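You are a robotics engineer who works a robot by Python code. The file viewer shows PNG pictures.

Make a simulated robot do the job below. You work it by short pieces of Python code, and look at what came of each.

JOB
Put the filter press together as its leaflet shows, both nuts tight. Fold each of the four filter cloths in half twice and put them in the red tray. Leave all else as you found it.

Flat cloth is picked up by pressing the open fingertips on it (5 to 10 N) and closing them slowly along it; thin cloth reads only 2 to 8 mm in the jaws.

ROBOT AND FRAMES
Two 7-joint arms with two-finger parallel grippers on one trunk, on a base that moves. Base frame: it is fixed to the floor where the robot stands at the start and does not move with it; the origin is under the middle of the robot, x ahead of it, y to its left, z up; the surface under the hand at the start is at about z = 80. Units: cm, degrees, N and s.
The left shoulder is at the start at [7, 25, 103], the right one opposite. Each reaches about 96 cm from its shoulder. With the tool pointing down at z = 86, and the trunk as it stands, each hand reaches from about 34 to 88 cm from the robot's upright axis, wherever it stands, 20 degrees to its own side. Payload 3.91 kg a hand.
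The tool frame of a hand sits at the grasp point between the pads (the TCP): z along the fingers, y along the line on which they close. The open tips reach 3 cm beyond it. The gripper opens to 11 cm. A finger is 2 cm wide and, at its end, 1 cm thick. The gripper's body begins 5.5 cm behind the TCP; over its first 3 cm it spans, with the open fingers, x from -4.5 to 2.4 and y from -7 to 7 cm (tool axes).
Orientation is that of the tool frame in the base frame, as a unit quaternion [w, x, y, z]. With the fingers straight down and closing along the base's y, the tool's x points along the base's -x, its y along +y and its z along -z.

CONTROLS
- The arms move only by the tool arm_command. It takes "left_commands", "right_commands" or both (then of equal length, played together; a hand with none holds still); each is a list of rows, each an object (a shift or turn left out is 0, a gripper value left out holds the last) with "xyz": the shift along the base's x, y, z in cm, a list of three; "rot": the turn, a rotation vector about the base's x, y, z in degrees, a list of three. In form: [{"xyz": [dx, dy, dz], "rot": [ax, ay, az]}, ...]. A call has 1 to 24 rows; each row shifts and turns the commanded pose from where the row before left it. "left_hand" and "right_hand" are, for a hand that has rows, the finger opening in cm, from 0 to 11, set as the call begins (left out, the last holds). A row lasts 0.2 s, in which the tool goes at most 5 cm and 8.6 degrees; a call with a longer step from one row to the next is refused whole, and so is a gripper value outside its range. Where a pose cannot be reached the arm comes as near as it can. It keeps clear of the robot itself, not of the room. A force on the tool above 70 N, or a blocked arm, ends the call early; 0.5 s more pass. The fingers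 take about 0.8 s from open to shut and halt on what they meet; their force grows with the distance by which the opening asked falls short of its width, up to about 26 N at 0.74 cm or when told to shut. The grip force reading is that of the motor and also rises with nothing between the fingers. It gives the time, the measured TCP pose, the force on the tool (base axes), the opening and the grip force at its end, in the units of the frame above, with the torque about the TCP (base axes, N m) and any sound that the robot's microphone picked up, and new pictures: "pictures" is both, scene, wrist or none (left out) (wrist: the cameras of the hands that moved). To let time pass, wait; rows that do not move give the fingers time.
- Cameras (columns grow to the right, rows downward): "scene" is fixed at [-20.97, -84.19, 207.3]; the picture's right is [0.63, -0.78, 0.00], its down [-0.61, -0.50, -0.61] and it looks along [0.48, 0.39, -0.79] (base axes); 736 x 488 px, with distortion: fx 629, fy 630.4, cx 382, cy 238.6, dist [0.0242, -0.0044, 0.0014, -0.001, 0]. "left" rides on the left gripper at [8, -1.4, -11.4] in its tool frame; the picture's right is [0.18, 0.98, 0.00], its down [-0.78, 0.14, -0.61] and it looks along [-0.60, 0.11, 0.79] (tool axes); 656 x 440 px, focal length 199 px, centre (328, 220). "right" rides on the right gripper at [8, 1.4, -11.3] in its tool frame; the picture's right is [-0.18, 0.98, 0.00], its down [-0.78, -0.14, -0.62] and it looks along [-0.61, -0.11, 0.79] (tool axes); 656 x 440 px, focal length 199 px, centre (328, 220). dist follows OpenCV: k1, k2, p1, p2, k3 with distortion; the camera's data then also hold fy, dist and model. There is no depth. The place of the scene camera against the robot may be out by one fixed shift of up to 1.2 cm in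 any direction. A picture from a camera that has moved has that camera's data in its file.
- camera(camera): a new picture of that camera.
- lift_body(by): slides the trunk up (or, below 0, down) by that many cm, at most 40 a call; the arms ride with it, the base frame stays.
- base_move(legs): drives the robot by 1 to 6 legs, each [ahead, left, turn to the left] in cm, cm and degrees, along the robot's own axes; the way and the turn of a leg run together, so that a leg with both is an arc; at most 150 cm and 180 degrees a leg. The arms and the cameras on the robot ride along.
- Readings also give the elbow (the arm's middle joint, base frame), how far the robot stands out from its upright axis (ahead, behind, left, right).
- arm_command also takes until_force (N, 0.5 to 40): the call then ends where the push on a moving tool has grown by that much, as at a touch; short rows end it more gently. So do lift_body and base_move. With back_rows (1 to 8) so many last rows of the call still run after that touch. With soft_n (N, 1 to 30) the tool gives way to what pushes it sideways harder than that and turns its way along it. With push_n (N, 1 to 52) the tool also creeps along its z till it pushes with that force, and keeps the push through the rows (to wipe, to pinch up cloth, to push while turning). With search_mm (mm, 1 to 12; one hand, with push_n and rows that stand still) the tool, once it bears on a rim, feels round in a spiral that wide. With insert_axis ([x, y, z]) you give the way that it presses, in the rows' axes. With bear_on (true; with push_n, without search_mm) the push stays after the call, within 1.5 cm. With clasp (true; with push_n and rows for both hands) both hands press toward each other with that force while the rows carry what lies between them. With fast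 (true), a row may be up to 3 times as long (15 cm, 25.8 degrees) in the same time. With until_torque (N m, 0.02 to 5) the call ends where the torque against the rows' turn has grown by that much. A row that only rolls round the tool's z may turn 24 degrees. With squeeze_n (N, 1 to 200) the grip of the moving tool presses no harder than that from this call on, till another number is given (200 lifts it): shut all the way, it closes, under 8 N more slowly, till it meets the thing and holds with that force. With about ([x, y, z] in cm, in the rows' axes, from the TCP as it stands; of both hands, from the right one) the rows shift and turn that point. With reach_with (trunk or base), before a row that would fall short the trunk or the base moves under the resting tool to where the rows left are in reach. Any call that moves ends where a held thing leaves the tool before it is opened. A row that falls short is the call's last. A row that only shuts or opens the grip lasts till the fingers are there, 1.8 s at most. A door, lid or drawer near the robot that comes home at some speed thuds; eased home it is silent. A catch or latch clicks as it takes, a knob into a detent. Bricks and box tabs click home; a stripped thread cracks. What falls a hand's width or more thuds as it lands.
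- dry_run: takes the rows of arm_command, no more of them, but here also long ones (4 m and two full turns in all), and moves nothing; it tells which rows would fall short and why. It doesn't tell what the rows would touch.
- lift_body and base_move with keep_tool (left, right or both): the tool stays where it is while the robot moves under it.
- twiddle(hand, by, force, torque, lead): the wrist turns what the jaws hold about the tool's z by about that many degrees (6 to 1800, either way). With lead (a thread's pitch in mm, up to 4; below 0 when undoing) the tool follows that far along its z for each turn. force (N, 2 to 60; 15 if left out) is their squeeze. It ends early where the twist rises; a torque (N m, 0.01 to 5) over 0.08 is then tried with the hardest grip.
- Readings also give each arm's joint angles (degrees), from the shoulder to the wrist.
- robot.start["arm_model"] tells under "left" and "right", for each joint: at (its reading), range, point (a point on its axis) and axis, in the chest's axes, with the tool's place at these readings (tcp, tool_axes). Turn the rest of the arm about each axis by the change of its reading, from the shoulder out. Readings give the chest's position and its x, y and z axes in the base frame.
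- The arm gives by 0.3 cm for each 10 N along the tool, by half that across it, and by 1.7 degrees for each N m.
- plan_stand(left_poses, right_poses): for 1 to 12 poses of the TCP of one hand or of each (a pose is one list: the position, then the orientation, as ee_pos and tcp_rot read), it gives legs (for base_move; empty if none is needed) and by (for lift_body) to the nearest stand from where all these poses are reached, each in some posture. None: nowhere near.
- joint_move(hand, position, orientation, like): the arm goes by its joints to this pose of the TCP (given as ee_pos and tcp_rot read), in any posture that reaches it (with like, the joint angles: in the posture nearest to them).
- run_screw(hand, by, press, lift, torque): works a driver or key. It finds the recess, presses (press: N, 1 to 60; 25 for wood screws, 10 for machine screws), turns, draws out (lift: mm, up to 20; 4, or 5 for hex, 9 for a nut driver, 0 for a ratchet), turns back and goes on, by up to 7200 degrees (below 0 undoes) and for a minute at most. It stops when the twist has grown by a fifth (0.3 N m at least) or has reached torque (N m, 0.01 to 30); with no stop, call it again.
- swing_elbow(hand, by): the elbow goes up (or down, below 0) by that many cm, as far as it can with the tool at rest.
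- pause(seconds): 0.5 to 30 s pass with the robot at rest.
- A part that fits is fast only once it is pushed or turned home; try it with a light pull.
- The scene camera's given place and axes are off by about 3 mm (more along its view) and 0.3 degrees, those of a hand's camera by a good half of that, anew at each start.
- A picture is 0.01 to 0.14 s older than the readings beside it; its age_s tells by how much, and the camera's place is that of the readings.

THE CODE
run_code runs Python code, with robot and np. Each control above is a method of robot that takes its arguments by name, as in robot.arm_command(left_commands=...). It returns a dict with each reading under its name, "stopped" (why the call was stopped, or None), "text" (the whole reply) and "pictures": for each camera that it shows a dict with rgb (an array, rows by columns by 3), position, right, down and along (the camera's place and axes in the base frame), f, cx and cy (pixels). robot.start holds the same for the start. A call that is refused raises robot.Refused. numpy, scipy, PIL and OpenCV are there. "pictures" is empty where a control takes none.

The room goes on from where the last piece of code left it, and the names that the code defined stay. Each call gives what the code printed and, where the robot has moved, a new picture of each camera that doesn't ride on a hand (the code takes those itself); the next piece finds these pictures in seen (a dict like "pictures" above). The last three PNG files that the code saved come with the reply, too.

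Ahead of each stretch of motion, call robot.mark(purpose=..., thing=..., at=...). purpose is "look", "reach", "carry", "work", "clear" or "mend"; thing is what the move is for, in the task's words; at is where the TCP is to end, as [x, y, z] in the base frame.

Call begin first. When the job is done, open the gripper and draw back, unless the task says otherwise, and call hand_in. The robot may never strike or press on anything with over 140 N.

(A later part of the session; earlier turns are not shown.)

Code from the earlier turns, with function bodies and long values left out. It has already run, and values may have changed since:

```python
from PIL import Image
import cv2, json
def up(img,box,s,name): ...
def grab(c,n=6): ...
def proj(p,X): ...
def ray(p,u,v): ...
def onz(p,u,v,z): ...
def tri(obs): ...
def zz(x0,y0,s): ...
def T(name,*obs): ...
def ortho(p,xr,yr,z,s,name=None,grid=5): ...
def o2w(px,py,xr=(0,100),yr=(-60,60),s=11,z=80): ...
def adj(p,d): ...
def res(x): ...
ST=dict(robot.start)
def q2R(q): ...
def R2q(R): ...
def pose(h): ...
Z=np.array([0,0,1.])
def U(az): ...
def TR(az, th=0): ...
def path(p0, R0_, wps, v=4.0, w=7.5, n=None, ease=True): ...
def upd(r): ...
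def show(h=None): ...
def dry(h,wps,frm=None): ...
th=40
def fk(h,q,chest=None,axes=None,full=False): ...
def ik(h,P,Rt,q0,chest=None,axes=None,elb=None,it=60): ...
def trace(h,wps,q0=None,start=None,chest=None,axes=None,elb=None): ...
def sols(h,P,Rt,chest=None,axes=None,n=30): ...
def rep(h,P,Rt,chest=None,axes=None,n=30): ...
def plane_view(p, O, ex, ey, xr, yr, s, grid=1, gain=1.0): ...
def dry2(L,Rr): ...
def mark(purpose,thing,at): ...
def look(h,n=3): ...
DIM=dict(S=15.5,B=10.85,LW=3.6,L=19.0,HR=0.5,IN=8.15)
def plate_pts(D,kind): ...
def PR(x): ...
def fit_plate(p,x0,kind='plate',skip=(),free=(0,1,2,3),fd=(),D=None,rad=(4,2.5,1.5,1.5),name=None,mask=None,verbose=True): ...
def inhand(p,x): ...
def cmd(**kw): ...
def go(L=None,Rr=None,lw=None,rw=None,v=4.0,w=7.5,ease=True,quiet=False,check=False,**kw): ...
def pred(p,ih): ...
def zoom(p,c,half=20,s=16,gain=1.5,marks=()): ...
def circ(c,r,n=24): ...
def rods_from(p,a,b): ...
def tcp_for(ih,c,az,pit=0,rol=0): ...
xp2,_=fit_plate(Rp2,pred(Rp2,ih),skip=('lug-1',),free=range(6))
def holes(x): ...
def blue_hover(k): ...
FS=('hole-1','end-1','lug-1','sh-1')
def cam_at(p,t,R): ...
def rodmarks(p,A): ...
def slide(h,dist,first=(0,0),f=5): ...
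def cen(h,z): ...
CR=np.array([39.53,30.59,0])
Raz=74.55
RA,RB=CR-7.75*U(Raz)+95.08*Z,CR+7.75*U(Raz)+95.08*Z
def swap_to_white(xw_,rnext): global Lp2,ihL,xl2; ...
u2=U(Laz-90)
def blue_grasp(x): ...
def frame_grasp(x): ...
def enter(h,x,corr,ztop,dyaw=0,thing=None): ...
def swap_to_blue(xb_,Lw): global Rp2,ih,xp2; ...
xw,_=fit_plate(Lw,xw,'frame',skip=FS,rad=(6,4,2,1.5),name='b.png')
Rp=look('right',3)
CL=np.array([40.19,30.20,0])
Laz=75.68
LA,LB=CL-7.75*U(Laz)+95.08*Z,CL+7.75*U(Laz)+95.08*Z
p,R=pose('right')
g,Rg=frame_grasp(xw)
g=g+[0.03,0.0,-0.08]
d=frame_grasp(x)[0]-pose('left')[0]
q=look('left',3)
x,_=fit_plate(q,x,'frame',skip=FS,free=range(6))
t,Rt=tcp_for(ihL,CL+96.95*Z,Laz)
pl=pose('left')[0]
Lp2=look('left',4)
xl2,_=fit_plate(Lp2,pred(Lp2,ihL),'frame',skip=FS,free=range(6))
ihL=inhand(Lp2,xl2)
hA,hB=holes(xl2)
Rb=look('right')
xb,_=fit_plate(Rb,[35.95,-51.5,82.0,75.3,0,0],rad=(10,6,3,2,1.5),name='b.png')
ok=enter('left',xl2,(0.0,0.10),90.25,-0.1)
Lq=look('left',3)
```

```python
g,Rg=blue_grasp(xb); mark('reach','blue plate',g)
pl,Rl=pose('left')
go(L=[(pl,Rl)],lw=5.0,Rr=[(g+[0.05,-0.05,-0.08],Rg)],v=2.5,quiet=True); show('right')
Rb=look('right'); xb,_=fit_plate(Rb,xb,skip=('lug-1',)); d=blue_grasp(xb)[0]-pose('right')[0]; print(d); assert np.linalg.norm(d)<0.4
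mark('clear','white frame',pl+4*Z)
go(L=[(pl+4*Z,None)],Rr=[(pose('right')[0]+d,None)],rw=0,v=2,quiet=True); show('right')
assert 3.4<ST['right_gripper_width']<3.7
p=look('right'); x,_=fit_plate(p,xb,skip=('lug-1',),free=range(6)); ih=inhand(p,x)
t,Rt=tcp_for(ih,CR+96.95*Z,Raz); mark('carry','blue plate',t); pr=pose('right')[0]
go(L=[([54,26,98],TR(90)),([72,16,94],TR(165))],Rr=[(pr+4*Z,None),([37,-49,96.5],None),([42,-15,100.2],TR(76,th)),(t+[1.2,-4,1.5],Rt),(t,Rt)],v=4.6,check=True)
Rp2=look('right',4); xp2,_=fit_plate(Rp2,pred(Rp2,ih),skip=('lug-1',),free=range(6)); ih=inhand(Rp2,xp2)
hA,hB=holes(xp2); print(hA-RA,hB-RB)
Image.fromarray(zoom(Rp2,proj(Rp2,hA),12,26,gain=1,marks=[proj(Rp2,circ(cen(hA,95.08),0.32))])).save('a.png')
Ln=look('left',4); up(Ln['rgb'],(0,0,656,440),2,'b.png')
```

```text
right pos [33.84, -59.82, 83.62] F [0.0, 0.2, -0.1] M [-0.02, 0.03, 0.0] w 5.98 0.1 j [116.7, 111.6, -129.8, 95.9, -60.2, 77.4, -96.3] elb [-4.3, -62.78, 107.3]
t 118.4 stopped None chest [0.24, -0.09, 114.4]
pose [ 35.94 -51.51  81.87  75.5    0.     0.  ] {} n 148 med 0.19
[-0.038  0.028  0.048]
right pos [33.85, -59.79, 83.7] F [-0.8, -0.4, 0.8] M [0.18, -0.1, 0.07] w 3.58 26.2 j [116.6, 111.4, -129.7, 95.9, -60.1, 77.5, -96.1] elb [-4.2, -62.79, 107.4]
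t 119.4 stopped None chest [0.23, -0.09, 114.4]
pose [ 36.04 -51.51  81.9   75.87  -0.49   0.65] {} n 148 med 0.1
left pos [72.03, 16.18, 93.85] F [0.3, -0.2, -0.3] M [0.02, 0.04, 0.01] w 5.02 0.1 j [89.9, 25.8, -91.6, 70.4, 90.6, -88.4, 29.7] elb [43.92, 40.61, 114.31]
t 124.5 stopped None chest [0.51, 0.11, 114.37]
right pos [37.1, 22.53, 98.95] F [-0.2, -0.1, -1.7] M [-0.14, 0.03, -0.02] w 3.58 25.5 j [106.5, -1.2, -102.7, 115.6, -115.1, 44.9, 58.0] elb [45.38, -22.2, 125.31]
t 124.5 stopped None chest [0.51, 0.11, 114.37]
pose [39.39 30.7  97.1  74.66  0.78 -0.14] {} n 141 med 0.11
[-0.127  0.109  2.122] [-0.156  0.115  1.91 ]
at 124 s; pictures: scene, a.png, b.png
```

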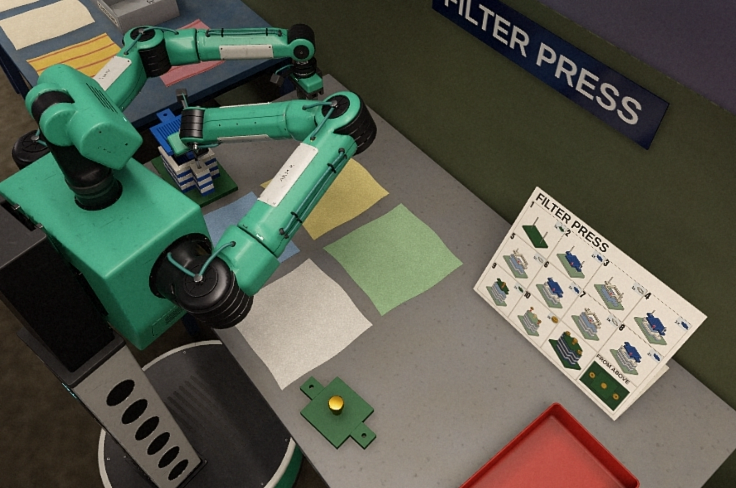

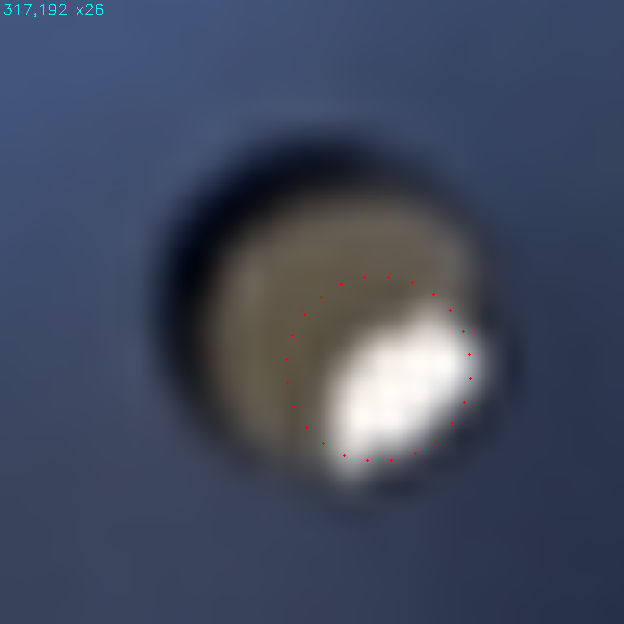

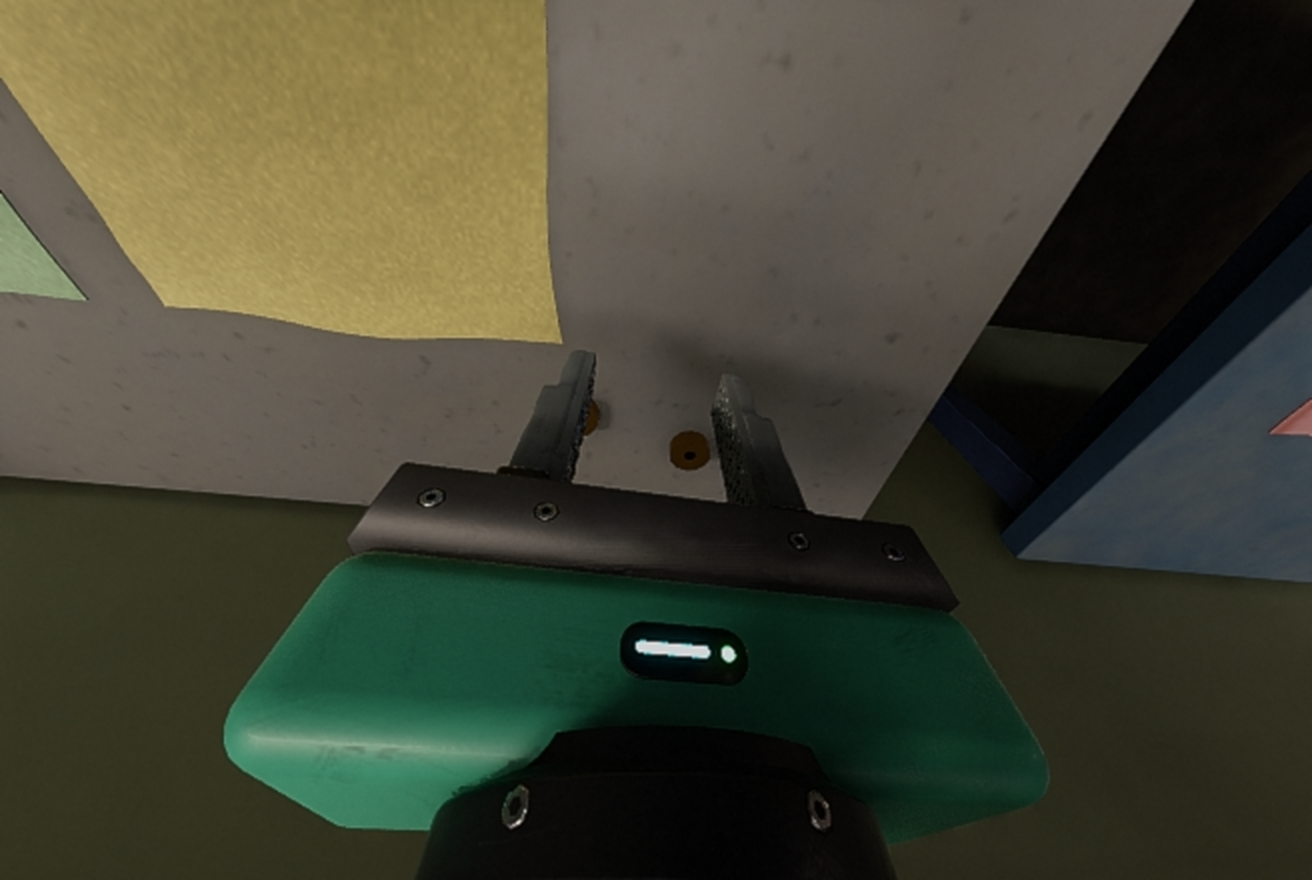

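```python
ok=enter('right',xp2,(0.10,-0.13),91.75,-0.1); print(ok)
Rp=look('right',3); up(Rp['rgb'],(0,0,656,440),2,'b.png')
x,_=fit_plate(Rp,pred(Rp,ih),skip=('lug-1','hole'),free=range(6)); hA,hB=holes(x); print(hA-RA,hB-RB)
Image.fromarray(np.hstack([zoom(Rp,proj(Rp,cen(h,95.08)),12,26,gain=1,marks=[proj(Rp,circ(h,0.32))]) for h in(RA,RB)])).save('a.png')
```

```text
right pos [37.15, 22.28, 97.52] F [-0.1, 0.0, -1.8] M [-0.16, 0.06, 0.0] w 3.58 26.1 j [104.7, -1.2, -103.7, 116.0, -118.4, 45.5, 59.5] elb [45.78, -22.22, 124.09]
t 126.8 stopped None chest [0.51, 0.1, 114.38]
["stopped in row 7 (right hand): the force on the tool changed by as much as was asked; the commanded pose now lies on the row's line, as far along as the tool got"]
right pos [37.2, 22.33, 94.84] F [0.0, 3.4, -2.3] M [0.03, 0.07, 0.05] w 3.58 26.5 j [101.0, -1.2, -105.7, 115.9, -124.4, 45.1, 61.6] elb [46.31, -22.2, 121.39]
t 128.8 stopped stopped in row 7 (right hand): the force on the tool changed by as much as was asked; the commanded pose now lies on the row's line, as far along as the tool got chest [0.51, 0.16, 114.34]
top now 92.9861560455296 expected 91.75
False
pose [39.53 30.45 93.79 74.31 -5.18 -0.51] {} n 97 med 0.1
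[-0.018 -0.098 -1.991] [ 0.028 -0.176 -0.592]
at 129 s; pictures: scene, b.png, a.png
```

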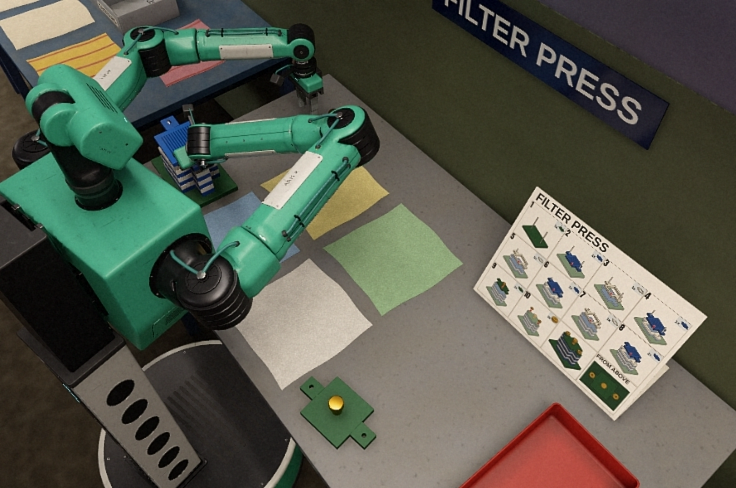

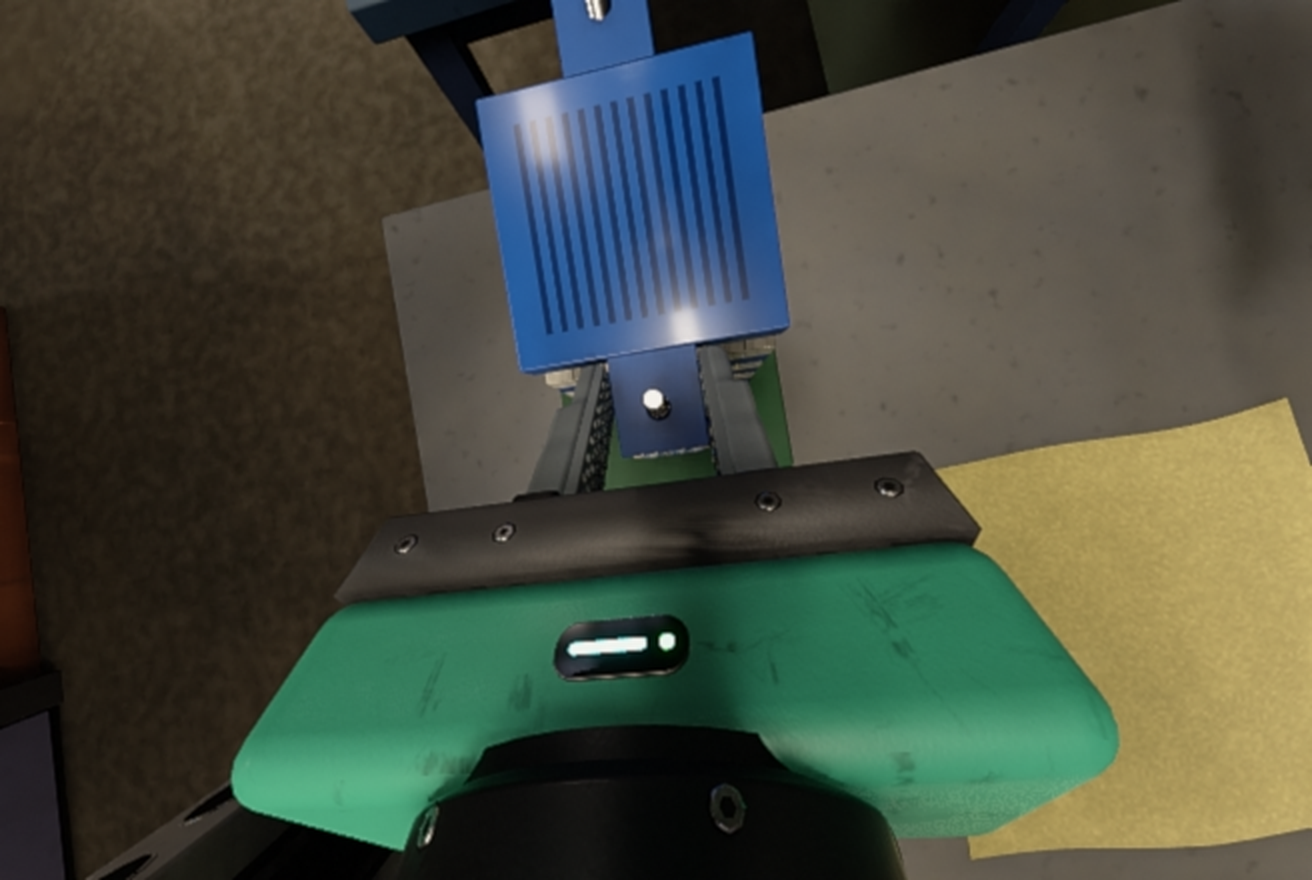

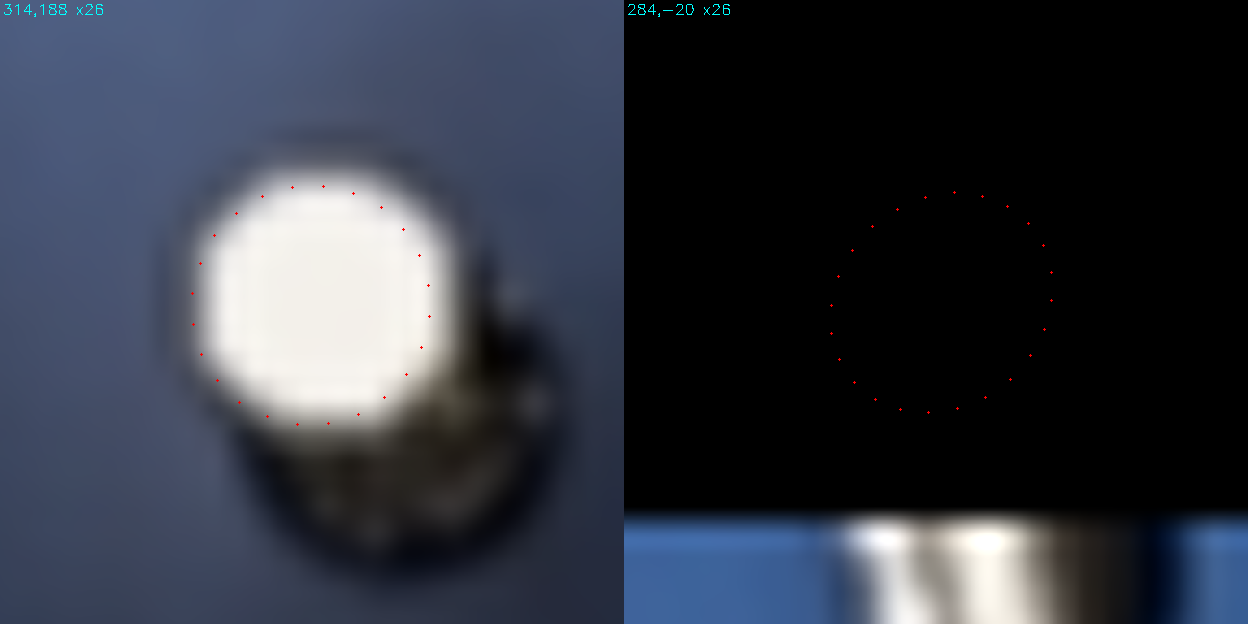

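```python
ih=inhand(Rp,x); t,Rt=tcp_for(ih,[39.56,30.60,94.62],74.5,0.0,0.0); mark('mend','blue plate',t); print(t-pose('right')[0])
go(Rr=[(t,Rt)],v=0.5,w=2)
Rp=look('right',4); x,_=fit_plate(Rp,pred(Rp,ih),skip=('lug-1','hole'),free=range(6),rad=(6,4,2,1.5)); hA,hB=holes(x); print(hA-RA,hB-RB); ih=inhand(Rp,x)
Image.fromarray(np.hstack([zoom(Rp,proj(Rp,h),12,26,gain=1,marks=[proj(Rp,circ(cen(h,95.08),0.32)),proj(Rp,circ(h,0.48))]) for h in(hA,hB)])).save('a.png')
```

```text
[0.103 0.259 1.591]
right pos [37.29, 22.51, 96.48] F [-0.1, -0.1, -2.0] M [-0.13, 0.04, -0.01] w 3.58 26.2 j [105.7, -3.2, -104.4, 113.1, -110.4, 46.0, 54.3] elb [45.51, -20.9, 124.71]
t 130.1 stopped None chest [0.51, 0.12, 114.35]
pose [39.55 30.49 94.57 74.38  0.42  0.  ] {} n 96 med 0.1
[-0.002 -0.09  -0.455] [ 0.041 -0.102 -0.569]
at 130 s; pictures: scene, a.png
```

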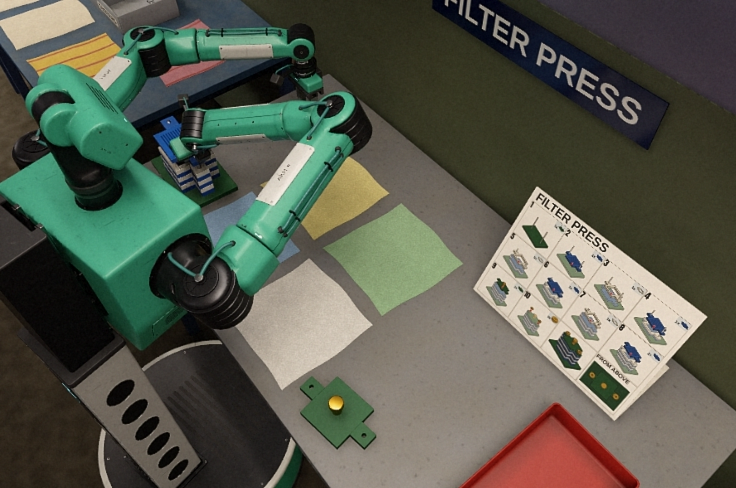

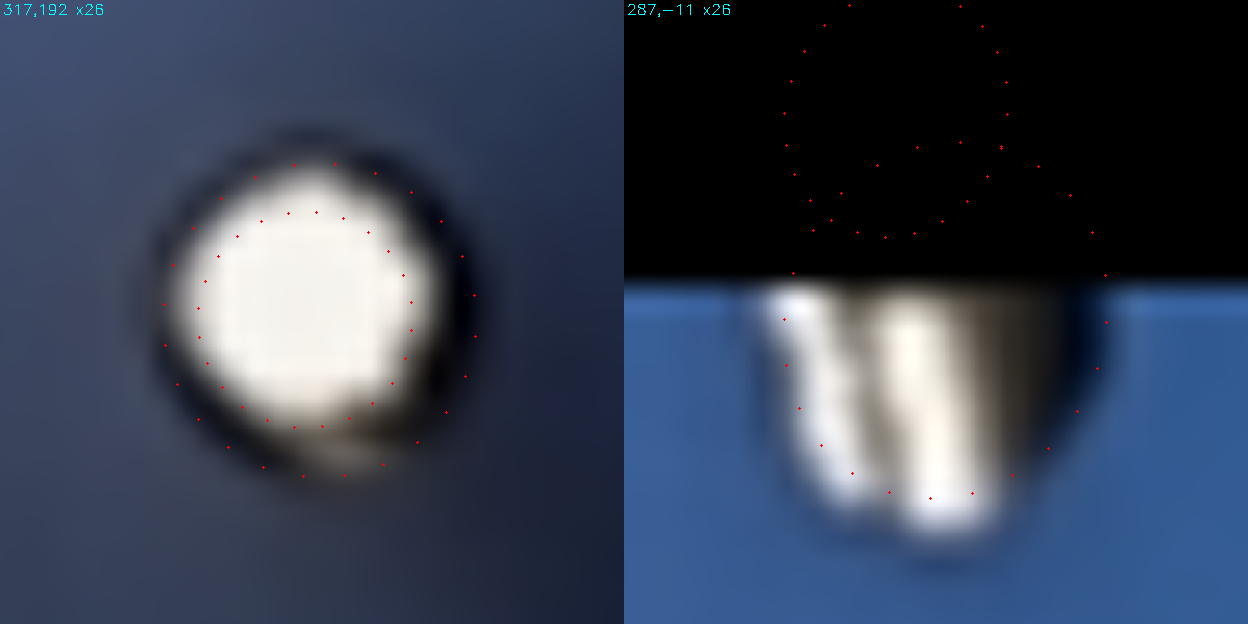

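```python
M0=np.array(ST['right_moment']); p=pose('right')[0]; mark('carry','blue plate',p-2.8*Z)
cmd(right_commands=[{'xyz':[0.015,0.06,0],'rot':[0,0,0.3]},{'xyz':[0,0,-0.25]},{'xyz':[0,0,-0.25]}],until_force=4); show('right')
dM=np.array(ST['right_moment'])-M0; print(dM)
if np.linalg.norm(dM[:2])<0.08 and not ST['stopped']:
    r=slide('right',x[2]+pose('right')[0][2]-p[2]-91.75)
Rp=look('right',3); x,_=fit_plate(Rp,pred(Rp,ih),skip=('lug-1','hole'),free=range(6),rad=(6,4,2,1.5)); up(Rp['rgb'],(0,0,656,440),2,'b.png')
```

```text
right pos [37.3, 22.55, 95.97] F [0.1, -0.3, -1.9] M [-0.12, 0.07, 0.02] w 3.58 26.0 j [105.1, -3.3, -104.9, 112.9, -110.7, 45.6, 53.8] elb [45.6, -20.82, 124.3]
t 131.2 stopped None chest [0.52, 0.12, 114.35]
[0.01 0.03 0.03]
["stopped in row 9 (right hand): the force on the tool changed by as much as was asked; the commanded pose now lies on the row's line, as far along as the tool got"]
right pos [37.32, 22.59, 93.66] F [0.1, -0.1, 0.2] M [-0.06, 0.18, 0.03] w 3.58 26.1 j [102.9, -3.8, -106.9, 112.4, -114.4, 44.8, 55.4] elb [45.9, -20.4, 122.69]
t 133.6 stopped stopped in row 9 (right hand): the force on the tool changed by as much as was asked; the commanded pose now lies on the row's line, as far along as the tool got chest [0.5, 0.11, 114.36]
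pose [39.52 30.6  91.76 74.86  0.16  0.21] {} n 93 med 0.1
at 134 s; pictures: scene, b.png
```

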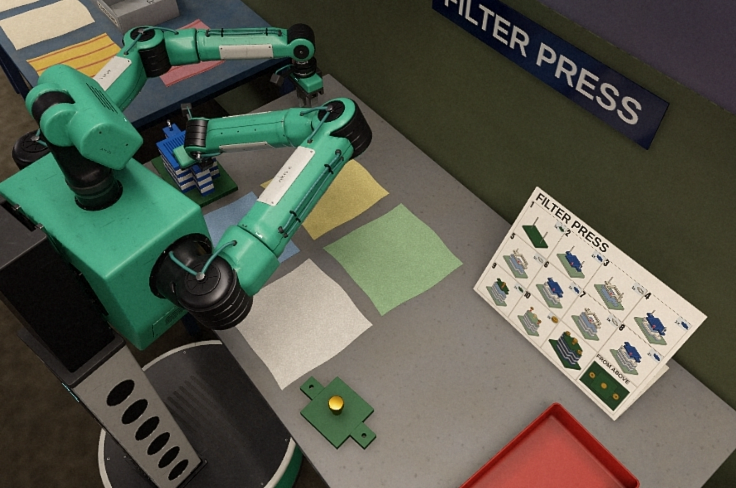

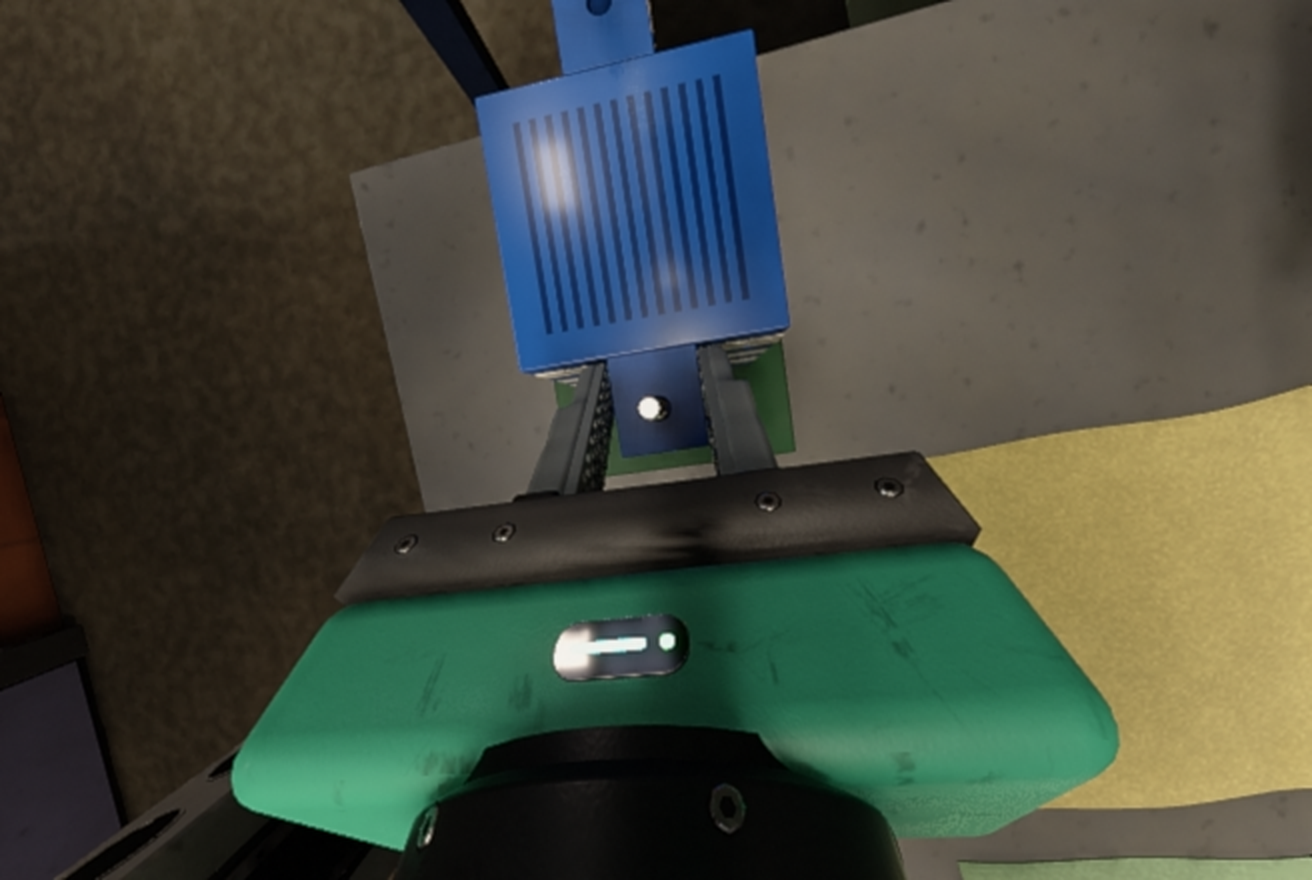

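```python
xc,_=fit_plate(Rb,[14.3,-44.7,81.7,86.4,0,0],rad=(8,5,3,2,1.5),name='a.png')
c=xc[:3]; d=Rb['position']-c; d[2]=0; d/=np.linalg.norm(d); e=np.cross(Z,d)
Image.fromarray(plane_view(Rb,c,e,-Z,(-5,5),(-9,3),70,1,1.5)).save('b.png'); print(Rb['position']-c)
```

```text
pose [ 14.71 -45.06  82.17  86.19   0.     0.  ] {} n 146 med 0.2
[ 20.274 -16.254  15.337]
at 134 s; pictures: a.png, b.png
```

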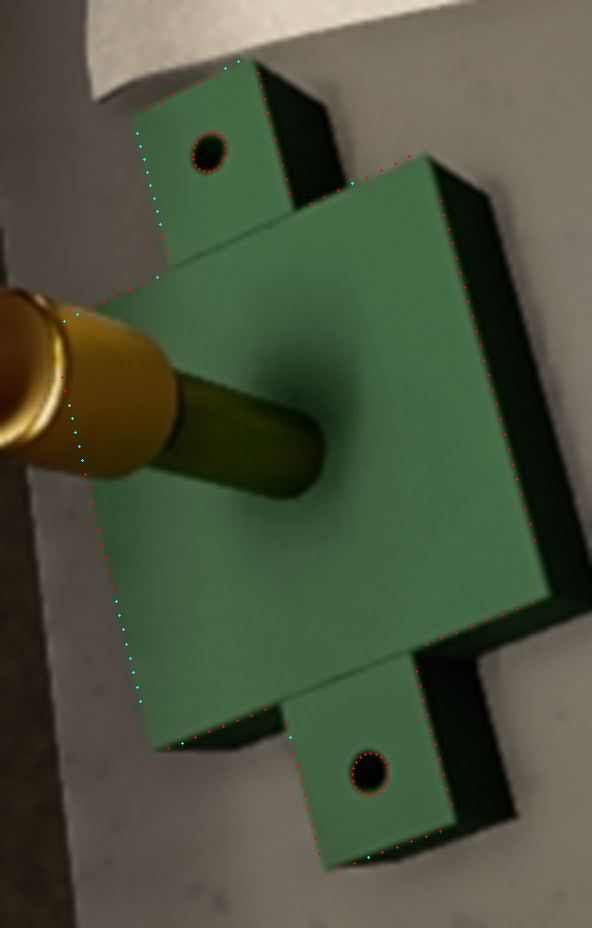

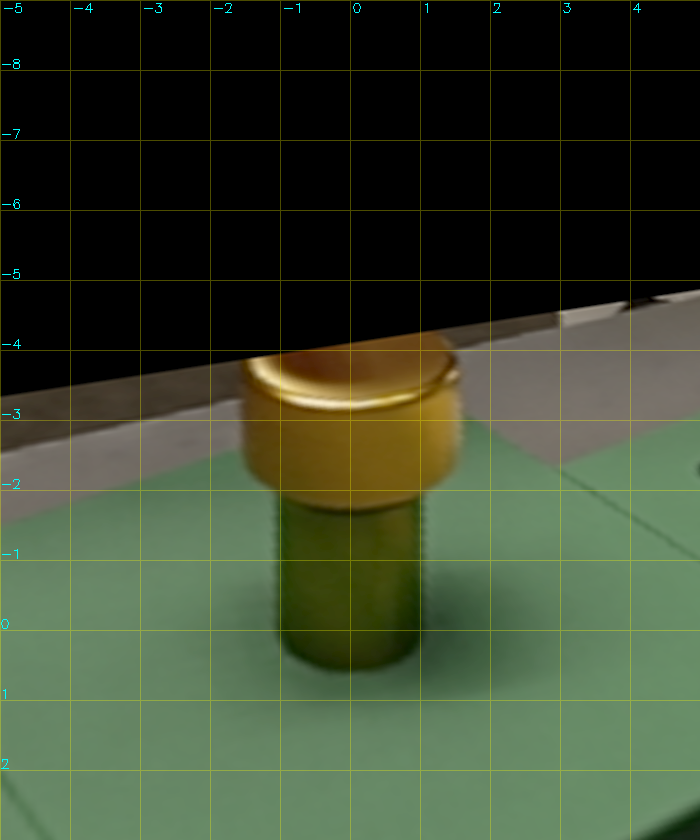

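```python
def cover_grasp(x):
    R=TR(x[3],th); return x[:3]+3.25*Z-1.0*R[:,2],R
p,R=pose('right'); mark('clear','blue plate',p-8*R[:,2])
cmd(right_commands=[{},{}],right_hand=6.0)
g,Rg=cover_grasp(xc); mark('reach','cover',g+5*Z)
go(Rr=[(p-3*R[:,2],None),(p-8*R[:,2]+[1,-2,0],None),([40,-14,99],TR(78,th)),([26,-42,96],TR(83,th)),(g+5*Z-1.5*U(86),Rg)],v=4.2,check=True)
Rc=look('right',3); up(Rc['rgb'],(0,0,656,440),2,'b.png')
CS=('hole-1','end-1','lug-1','sh-1')
xc,_=fit_plate(Rc,xc,skip=CS,rad=(8,5,3,2,1.5),name='a.png')
```

```text
right pos [14.63, -47.17, 91.14] F [0.0, -0.1, -0.1] M [0.01, 0.03, 0.0] w 5.98 0.1 j [96.6, 140.7, -107.2, 130.5, -62.2, 87.8, -97.7] elb [-22.51, -51.81, 110.4]
t 139.9 stopped None chest [0.24, -0.13, 114.31]
pose [ 14.13 -44.93  81.93  85.84   0.     0.  ] {} n 87 med 0.19
at 140 s; pictures: scene, b.png, a.png
```

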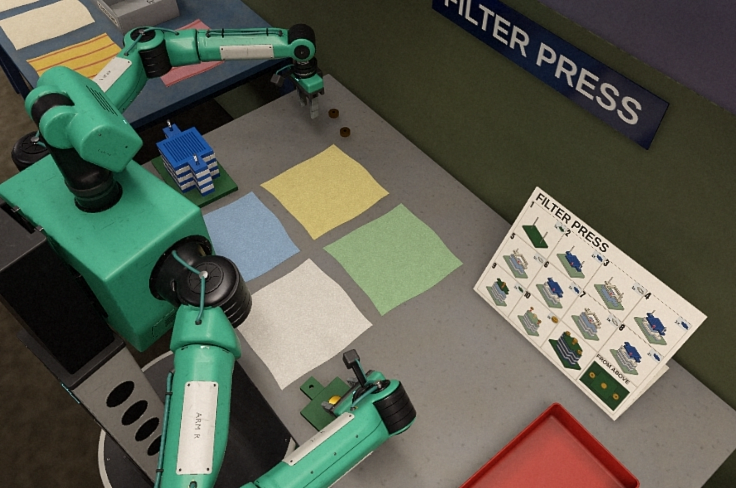

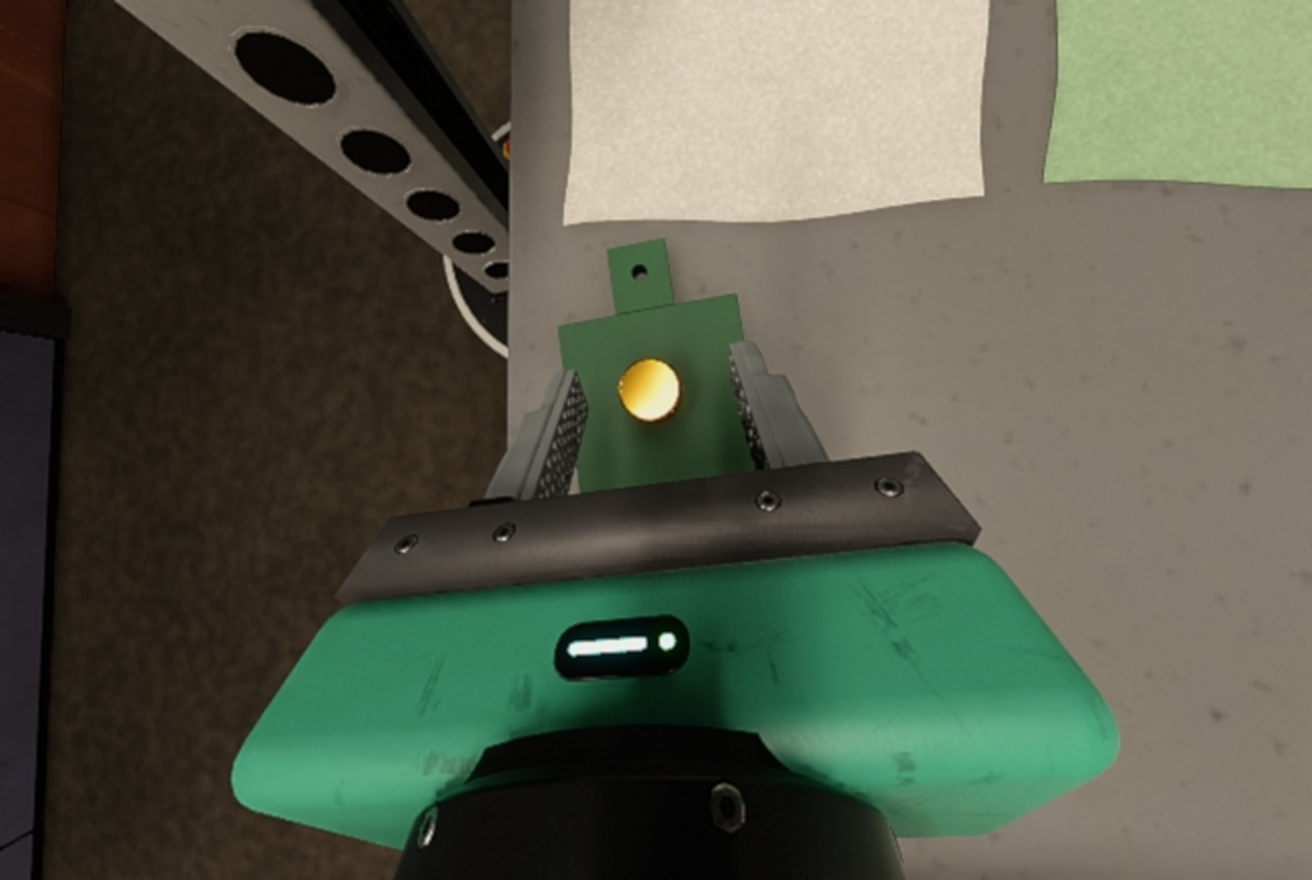

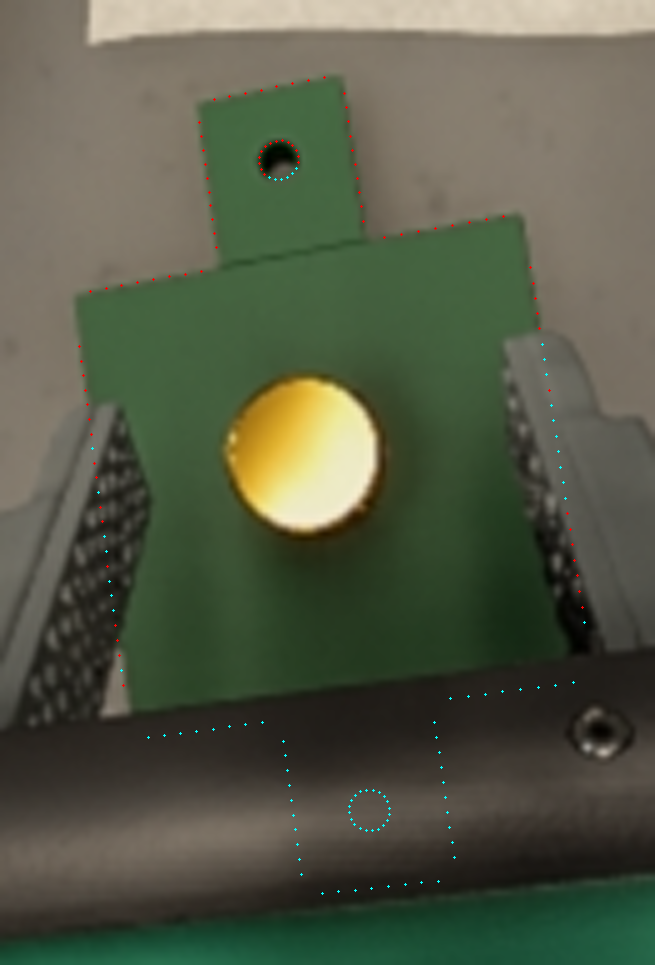

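```python
g,Rg=cover_grasp(xc); mark('reach','cover',g)
go(Rr=[(g+[0.05,0,-0.05],Rg)],v=2.5,quiet=True)
cmd(right_commands=[{},{},{}],right_hand=0); show('right')
p,R=pose('right'); mark('carry','cover',p+3*Z)
go(Rr=[(p+3*Z+[0.5,0,0],None)],v=2)
Rc=look('right',4); xc2,_=fit_plate(Rc,xc+[0.5,0,3,0,0,0],skip=CS,free=range(6),rad=(8,5,3,2,1.5),name='a.png'); fit_plate(Rc,xc2*[1,1,1,1,0,0],skip=CS); ihc=inhand(Rc,xc2)
```

```text
right pos [14.11, -45.57, 85.88] F [-1.3, 0.2, 0.2] M [-0.03, -0.22, -0.03] w 3.14 26.3 j [86.0, 135.9, -116.1, 130.2, -64.7, 71.1, -105.2] elb [-20.51, -54.1, 115.98]
t 142.3 stopped None chest [0.26, -0.13, 114.87]
right pos [14.6, -45.57, 88.91] F [-0.2, -0.2, -6.3] M [-0.01, 0.0, -0.01] w 3.14 26.5 j [84.4, 136.9, -110.1, 132.0, -61.6, 73.9, -103.1] elb [-20.88, -53.69, 117.01]
t 143.2 stopped None chest [0.29, -0.16, 114.87]
pose [ 14.65 -44.93  84.84  85.91   0.18   0.01] {} n 96 med 0.1
pose [ 14.65 -44.94  84.83  85.92   0.     0.  ] {} n 95 med 0.1
at 143 s; pictures: scene, a.png
```

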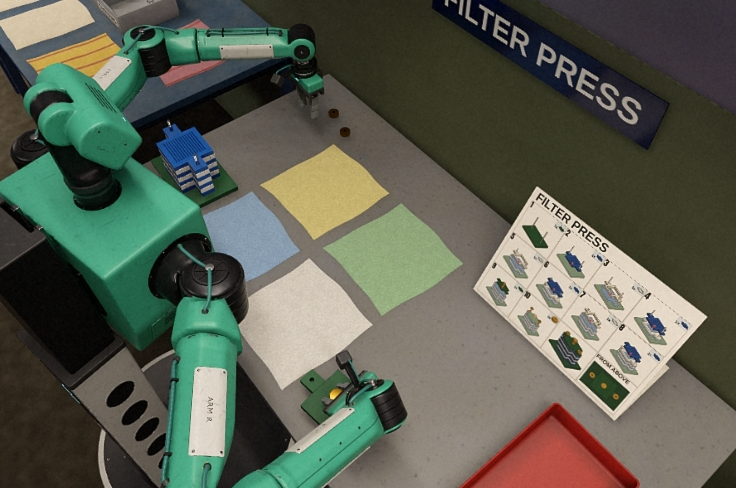

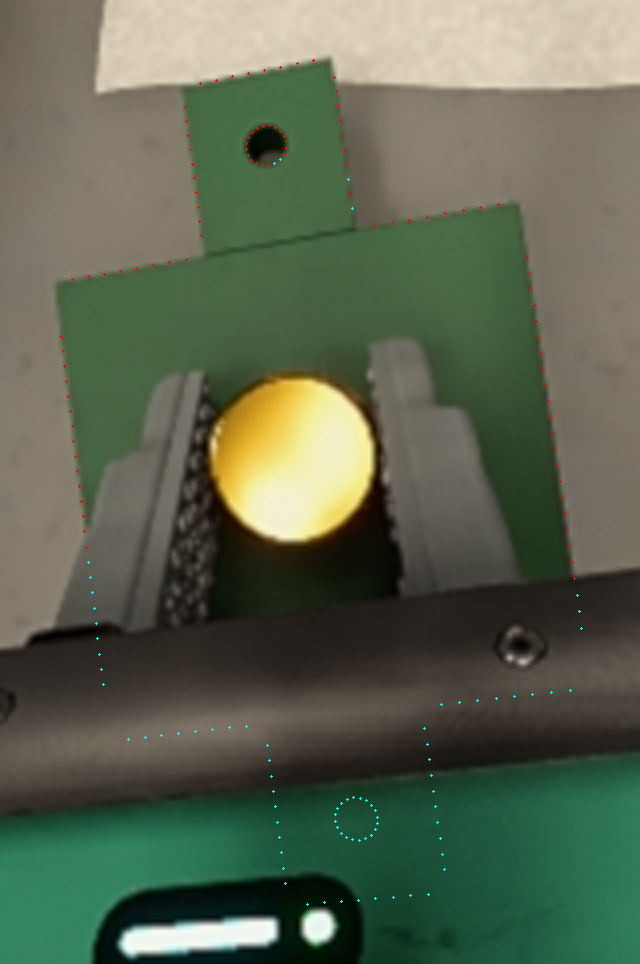

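```python
t,Rt=tcp_for(ihc,CR-6*U(Raz)+98.2*Z,Raz); mark('carry','cover',t)
go(Rr=[([24,-43,95],None),([38,-18,101.5],TR(79,th)),(t,Rt)],v=4.0,check=True)
Rc=look('right',5); xc2,_=fit_plate(Rc,pred(Rc,ihc),skip=CS,free=range(6),rad=(6,4,2,1.5)); print(pred(Rc,ihc)); ihc=inhand(Rc,xc2)
up(Rc['rgb'],(200,0,460,260),4,'b.png')
Image.fromarray(zoom(Rc,proj(Rc,RB-1*Z),20,24,gain=1.2,marks=[proj(Rc,circ(RB,0.32)),proj(Rc,circ(cen(RB,91.75),0.48))])).save('a.png')
```

```text
right pos [37.79, 24.16, 102.28] F [-0.2, 0.0, -6.5] M [-0.03, 0.01, -0.01] w 3.14 25.6 j [93.5, -0.8, -89.2, 112.8, -114.9, 59.5, 46.6] elb [46.9, -22.49, 117.27]
t 148.8 stopped None chest [0.55, 0.13, 114.85]
pose [37.96 24.74 98.17 74.61 -0.32  0.47] {} n 94 med 0.15
[37.979 24.784 98.213 74.66  -0.02  -0.206]
at 149 s; pictures: scene, b.png, a.png
```

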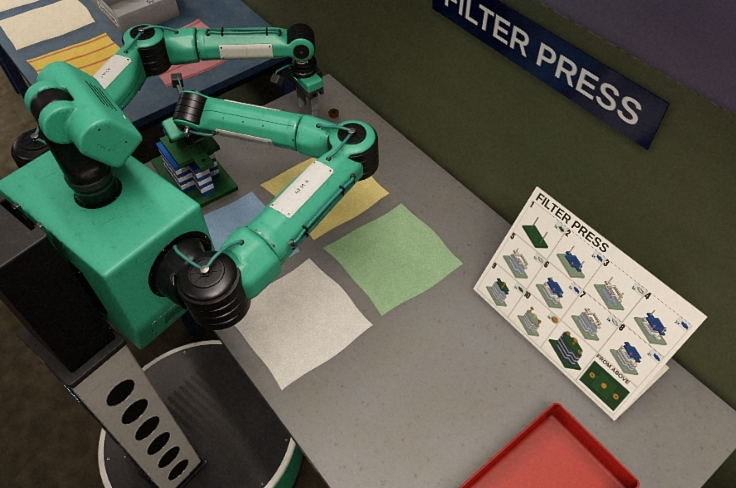

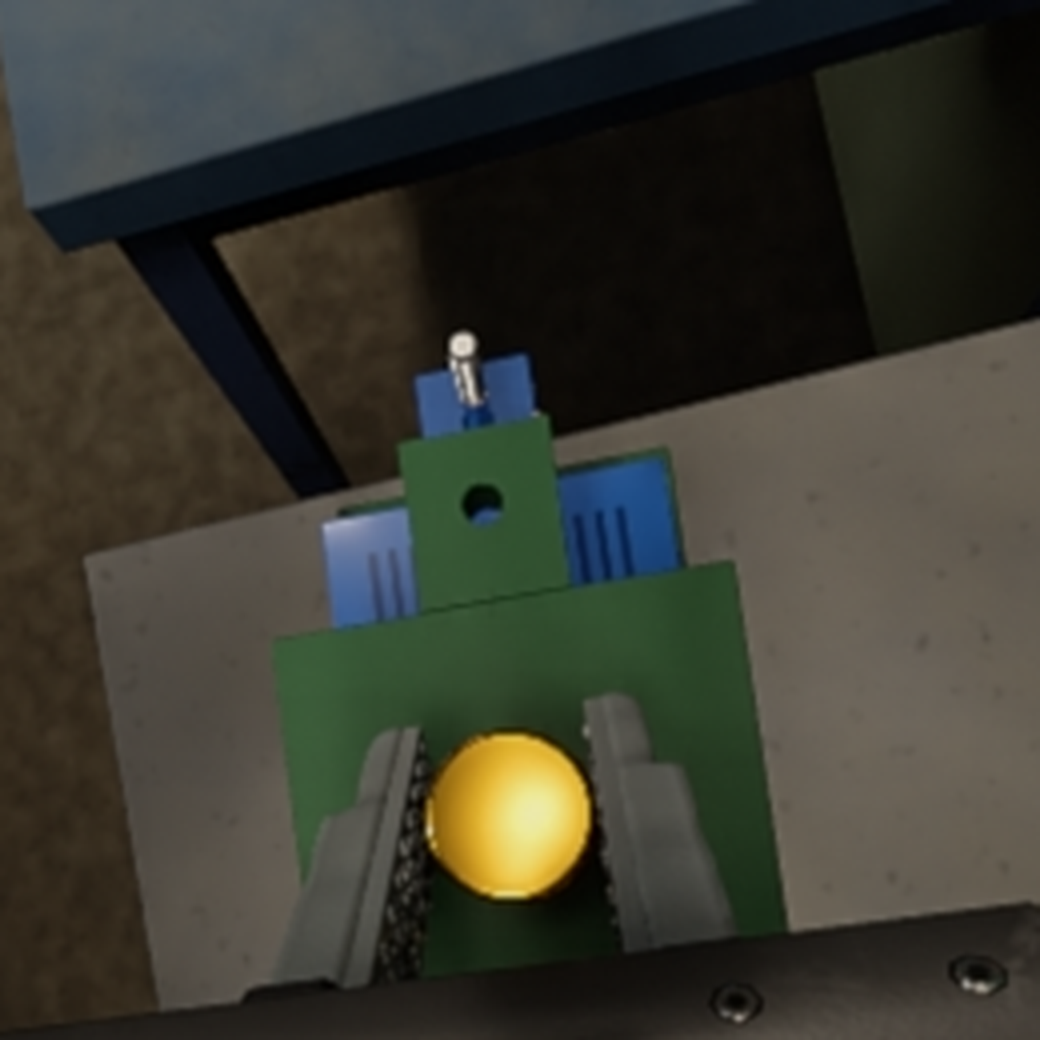

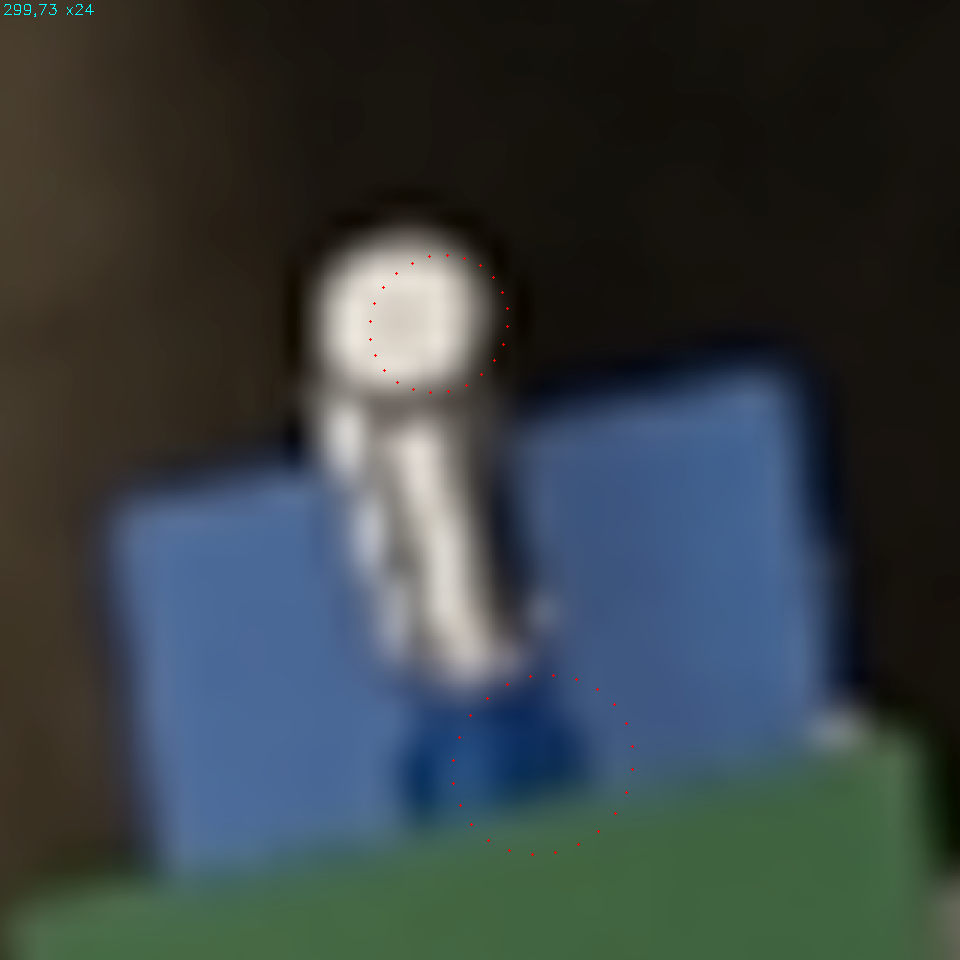

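```python
from matplotlib.path import Path as MP
def outline(x,m=0):
    b=DIM['B']/2+m;w=DIM['LW']/2+m;l=DIM['L']/2+m
    P=np.array([[l,w],[b,w],[b,b],[-b,b],[-b,w],[-l,w],[-l,-w],[-b,-w],[-b,-b],[b,-b],[b,-w],[l,-w]]); return np.c_[P,np.zeros(12)]@PR(x).T+x[:3]
occ=MP(proj(Rc,outline(xc2,0.25)))
mk=lambda P,uv: ~occ.contains_points(uv)&(P[:,0]>0)&~((P[:,0]>9.4)&(np.abs(P[:,1])<0.8))
xq,_=fit_plate(Rc,[CR[0]-0.15,CR[1],91.75,Raz,0,0],skip=('hole',),mask=mk,name='a.png',rad=(2.5,1.5,1.5)); print(holes(xq))
xq2,_=fit_plate(Rc,[CR[0]-0.15,CR[1],91.75,Raz,0,0],skip=('hole',),mask=mk,free=(0,1,3),rad=(2.5,1.5,1.5)); print(holes(xq2))
for z in(95.0,95.08,95.15): print(onz(Rc,315.75,86.1,z))
print(RB)
```

```text
Traceback (most recent call last):
  File "code55", line 2, in <module>
    from matplotlib.path import Path as MP
ModuleNotFoundError: No module named 'matplotlib'
at 149 s; pictures: none, as the robot has not moved
```

```python
def outline(x,m=0):
    b=DIM['B']/2+m;w=DIM['LW']/2+m;l=DIM['L']/2+m
    P=np.array([[l,w],[b,w],[b,b],[-b,b],[-b,w],[-l,w],[-l,-w],[-b,-w],[-b,-b],[b,-b],[b,-w],[l,-w]]); return np.c_[P,np.zeros(12)]@PR(x).T+x[:3]
poly=proj(Rc,outline(xc2,0.25)).astype(np.float32)
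mk=lambda P,uv: np.array([cv2.pointPolygonTest(poly,(float(a),float(b)),False)<0 for a,b in uv])&(P[:,0]>0)&~((P[:,0]>9.4)&(np.abs(P[:,1])<0.8))
xq,_=fit_plate(Rc,[CR[0]-0.15,CR[1],91.75,Raz,0,0],skip=('hole',),mask=mk,name='a.png',rad=(2.5,1.5,1.5)); print(holes(xq))
xq2,_=fit_plate(Rc,[CR[0]-0.15,CR[1],91.75,Raz,0,0],skip=('hole',),mask=mk,free=(0,1,3),rad=(2.5,1.5,1.5)); print(holes(xq2))
for z in(95.0,95.08,95.15): print(onz(Rc,315.75,86.1,z))
print(RB)
```

```text
pose [39.3  30.54 91.99 74.79  0.    0.  ] {} n 32 med 0.08
(array([37.269, 23.063, 91.991]), array([41.335, 38.02 , 91.991]))
pose [39.29 30.69 91.75 74.72  0.    0.  ] {} n 34 med 0.18
(array([37.243, 23.216, 91.75 ]), array([41.328, 38.168, 91.75 ]))
[41.469 38.239 95.   ]
[41.46 38.18 95.08]
[41.451 38.128 95.15 ]
[41.595 38.06  95.08 ]
at 149 s; pictures: a.png
```

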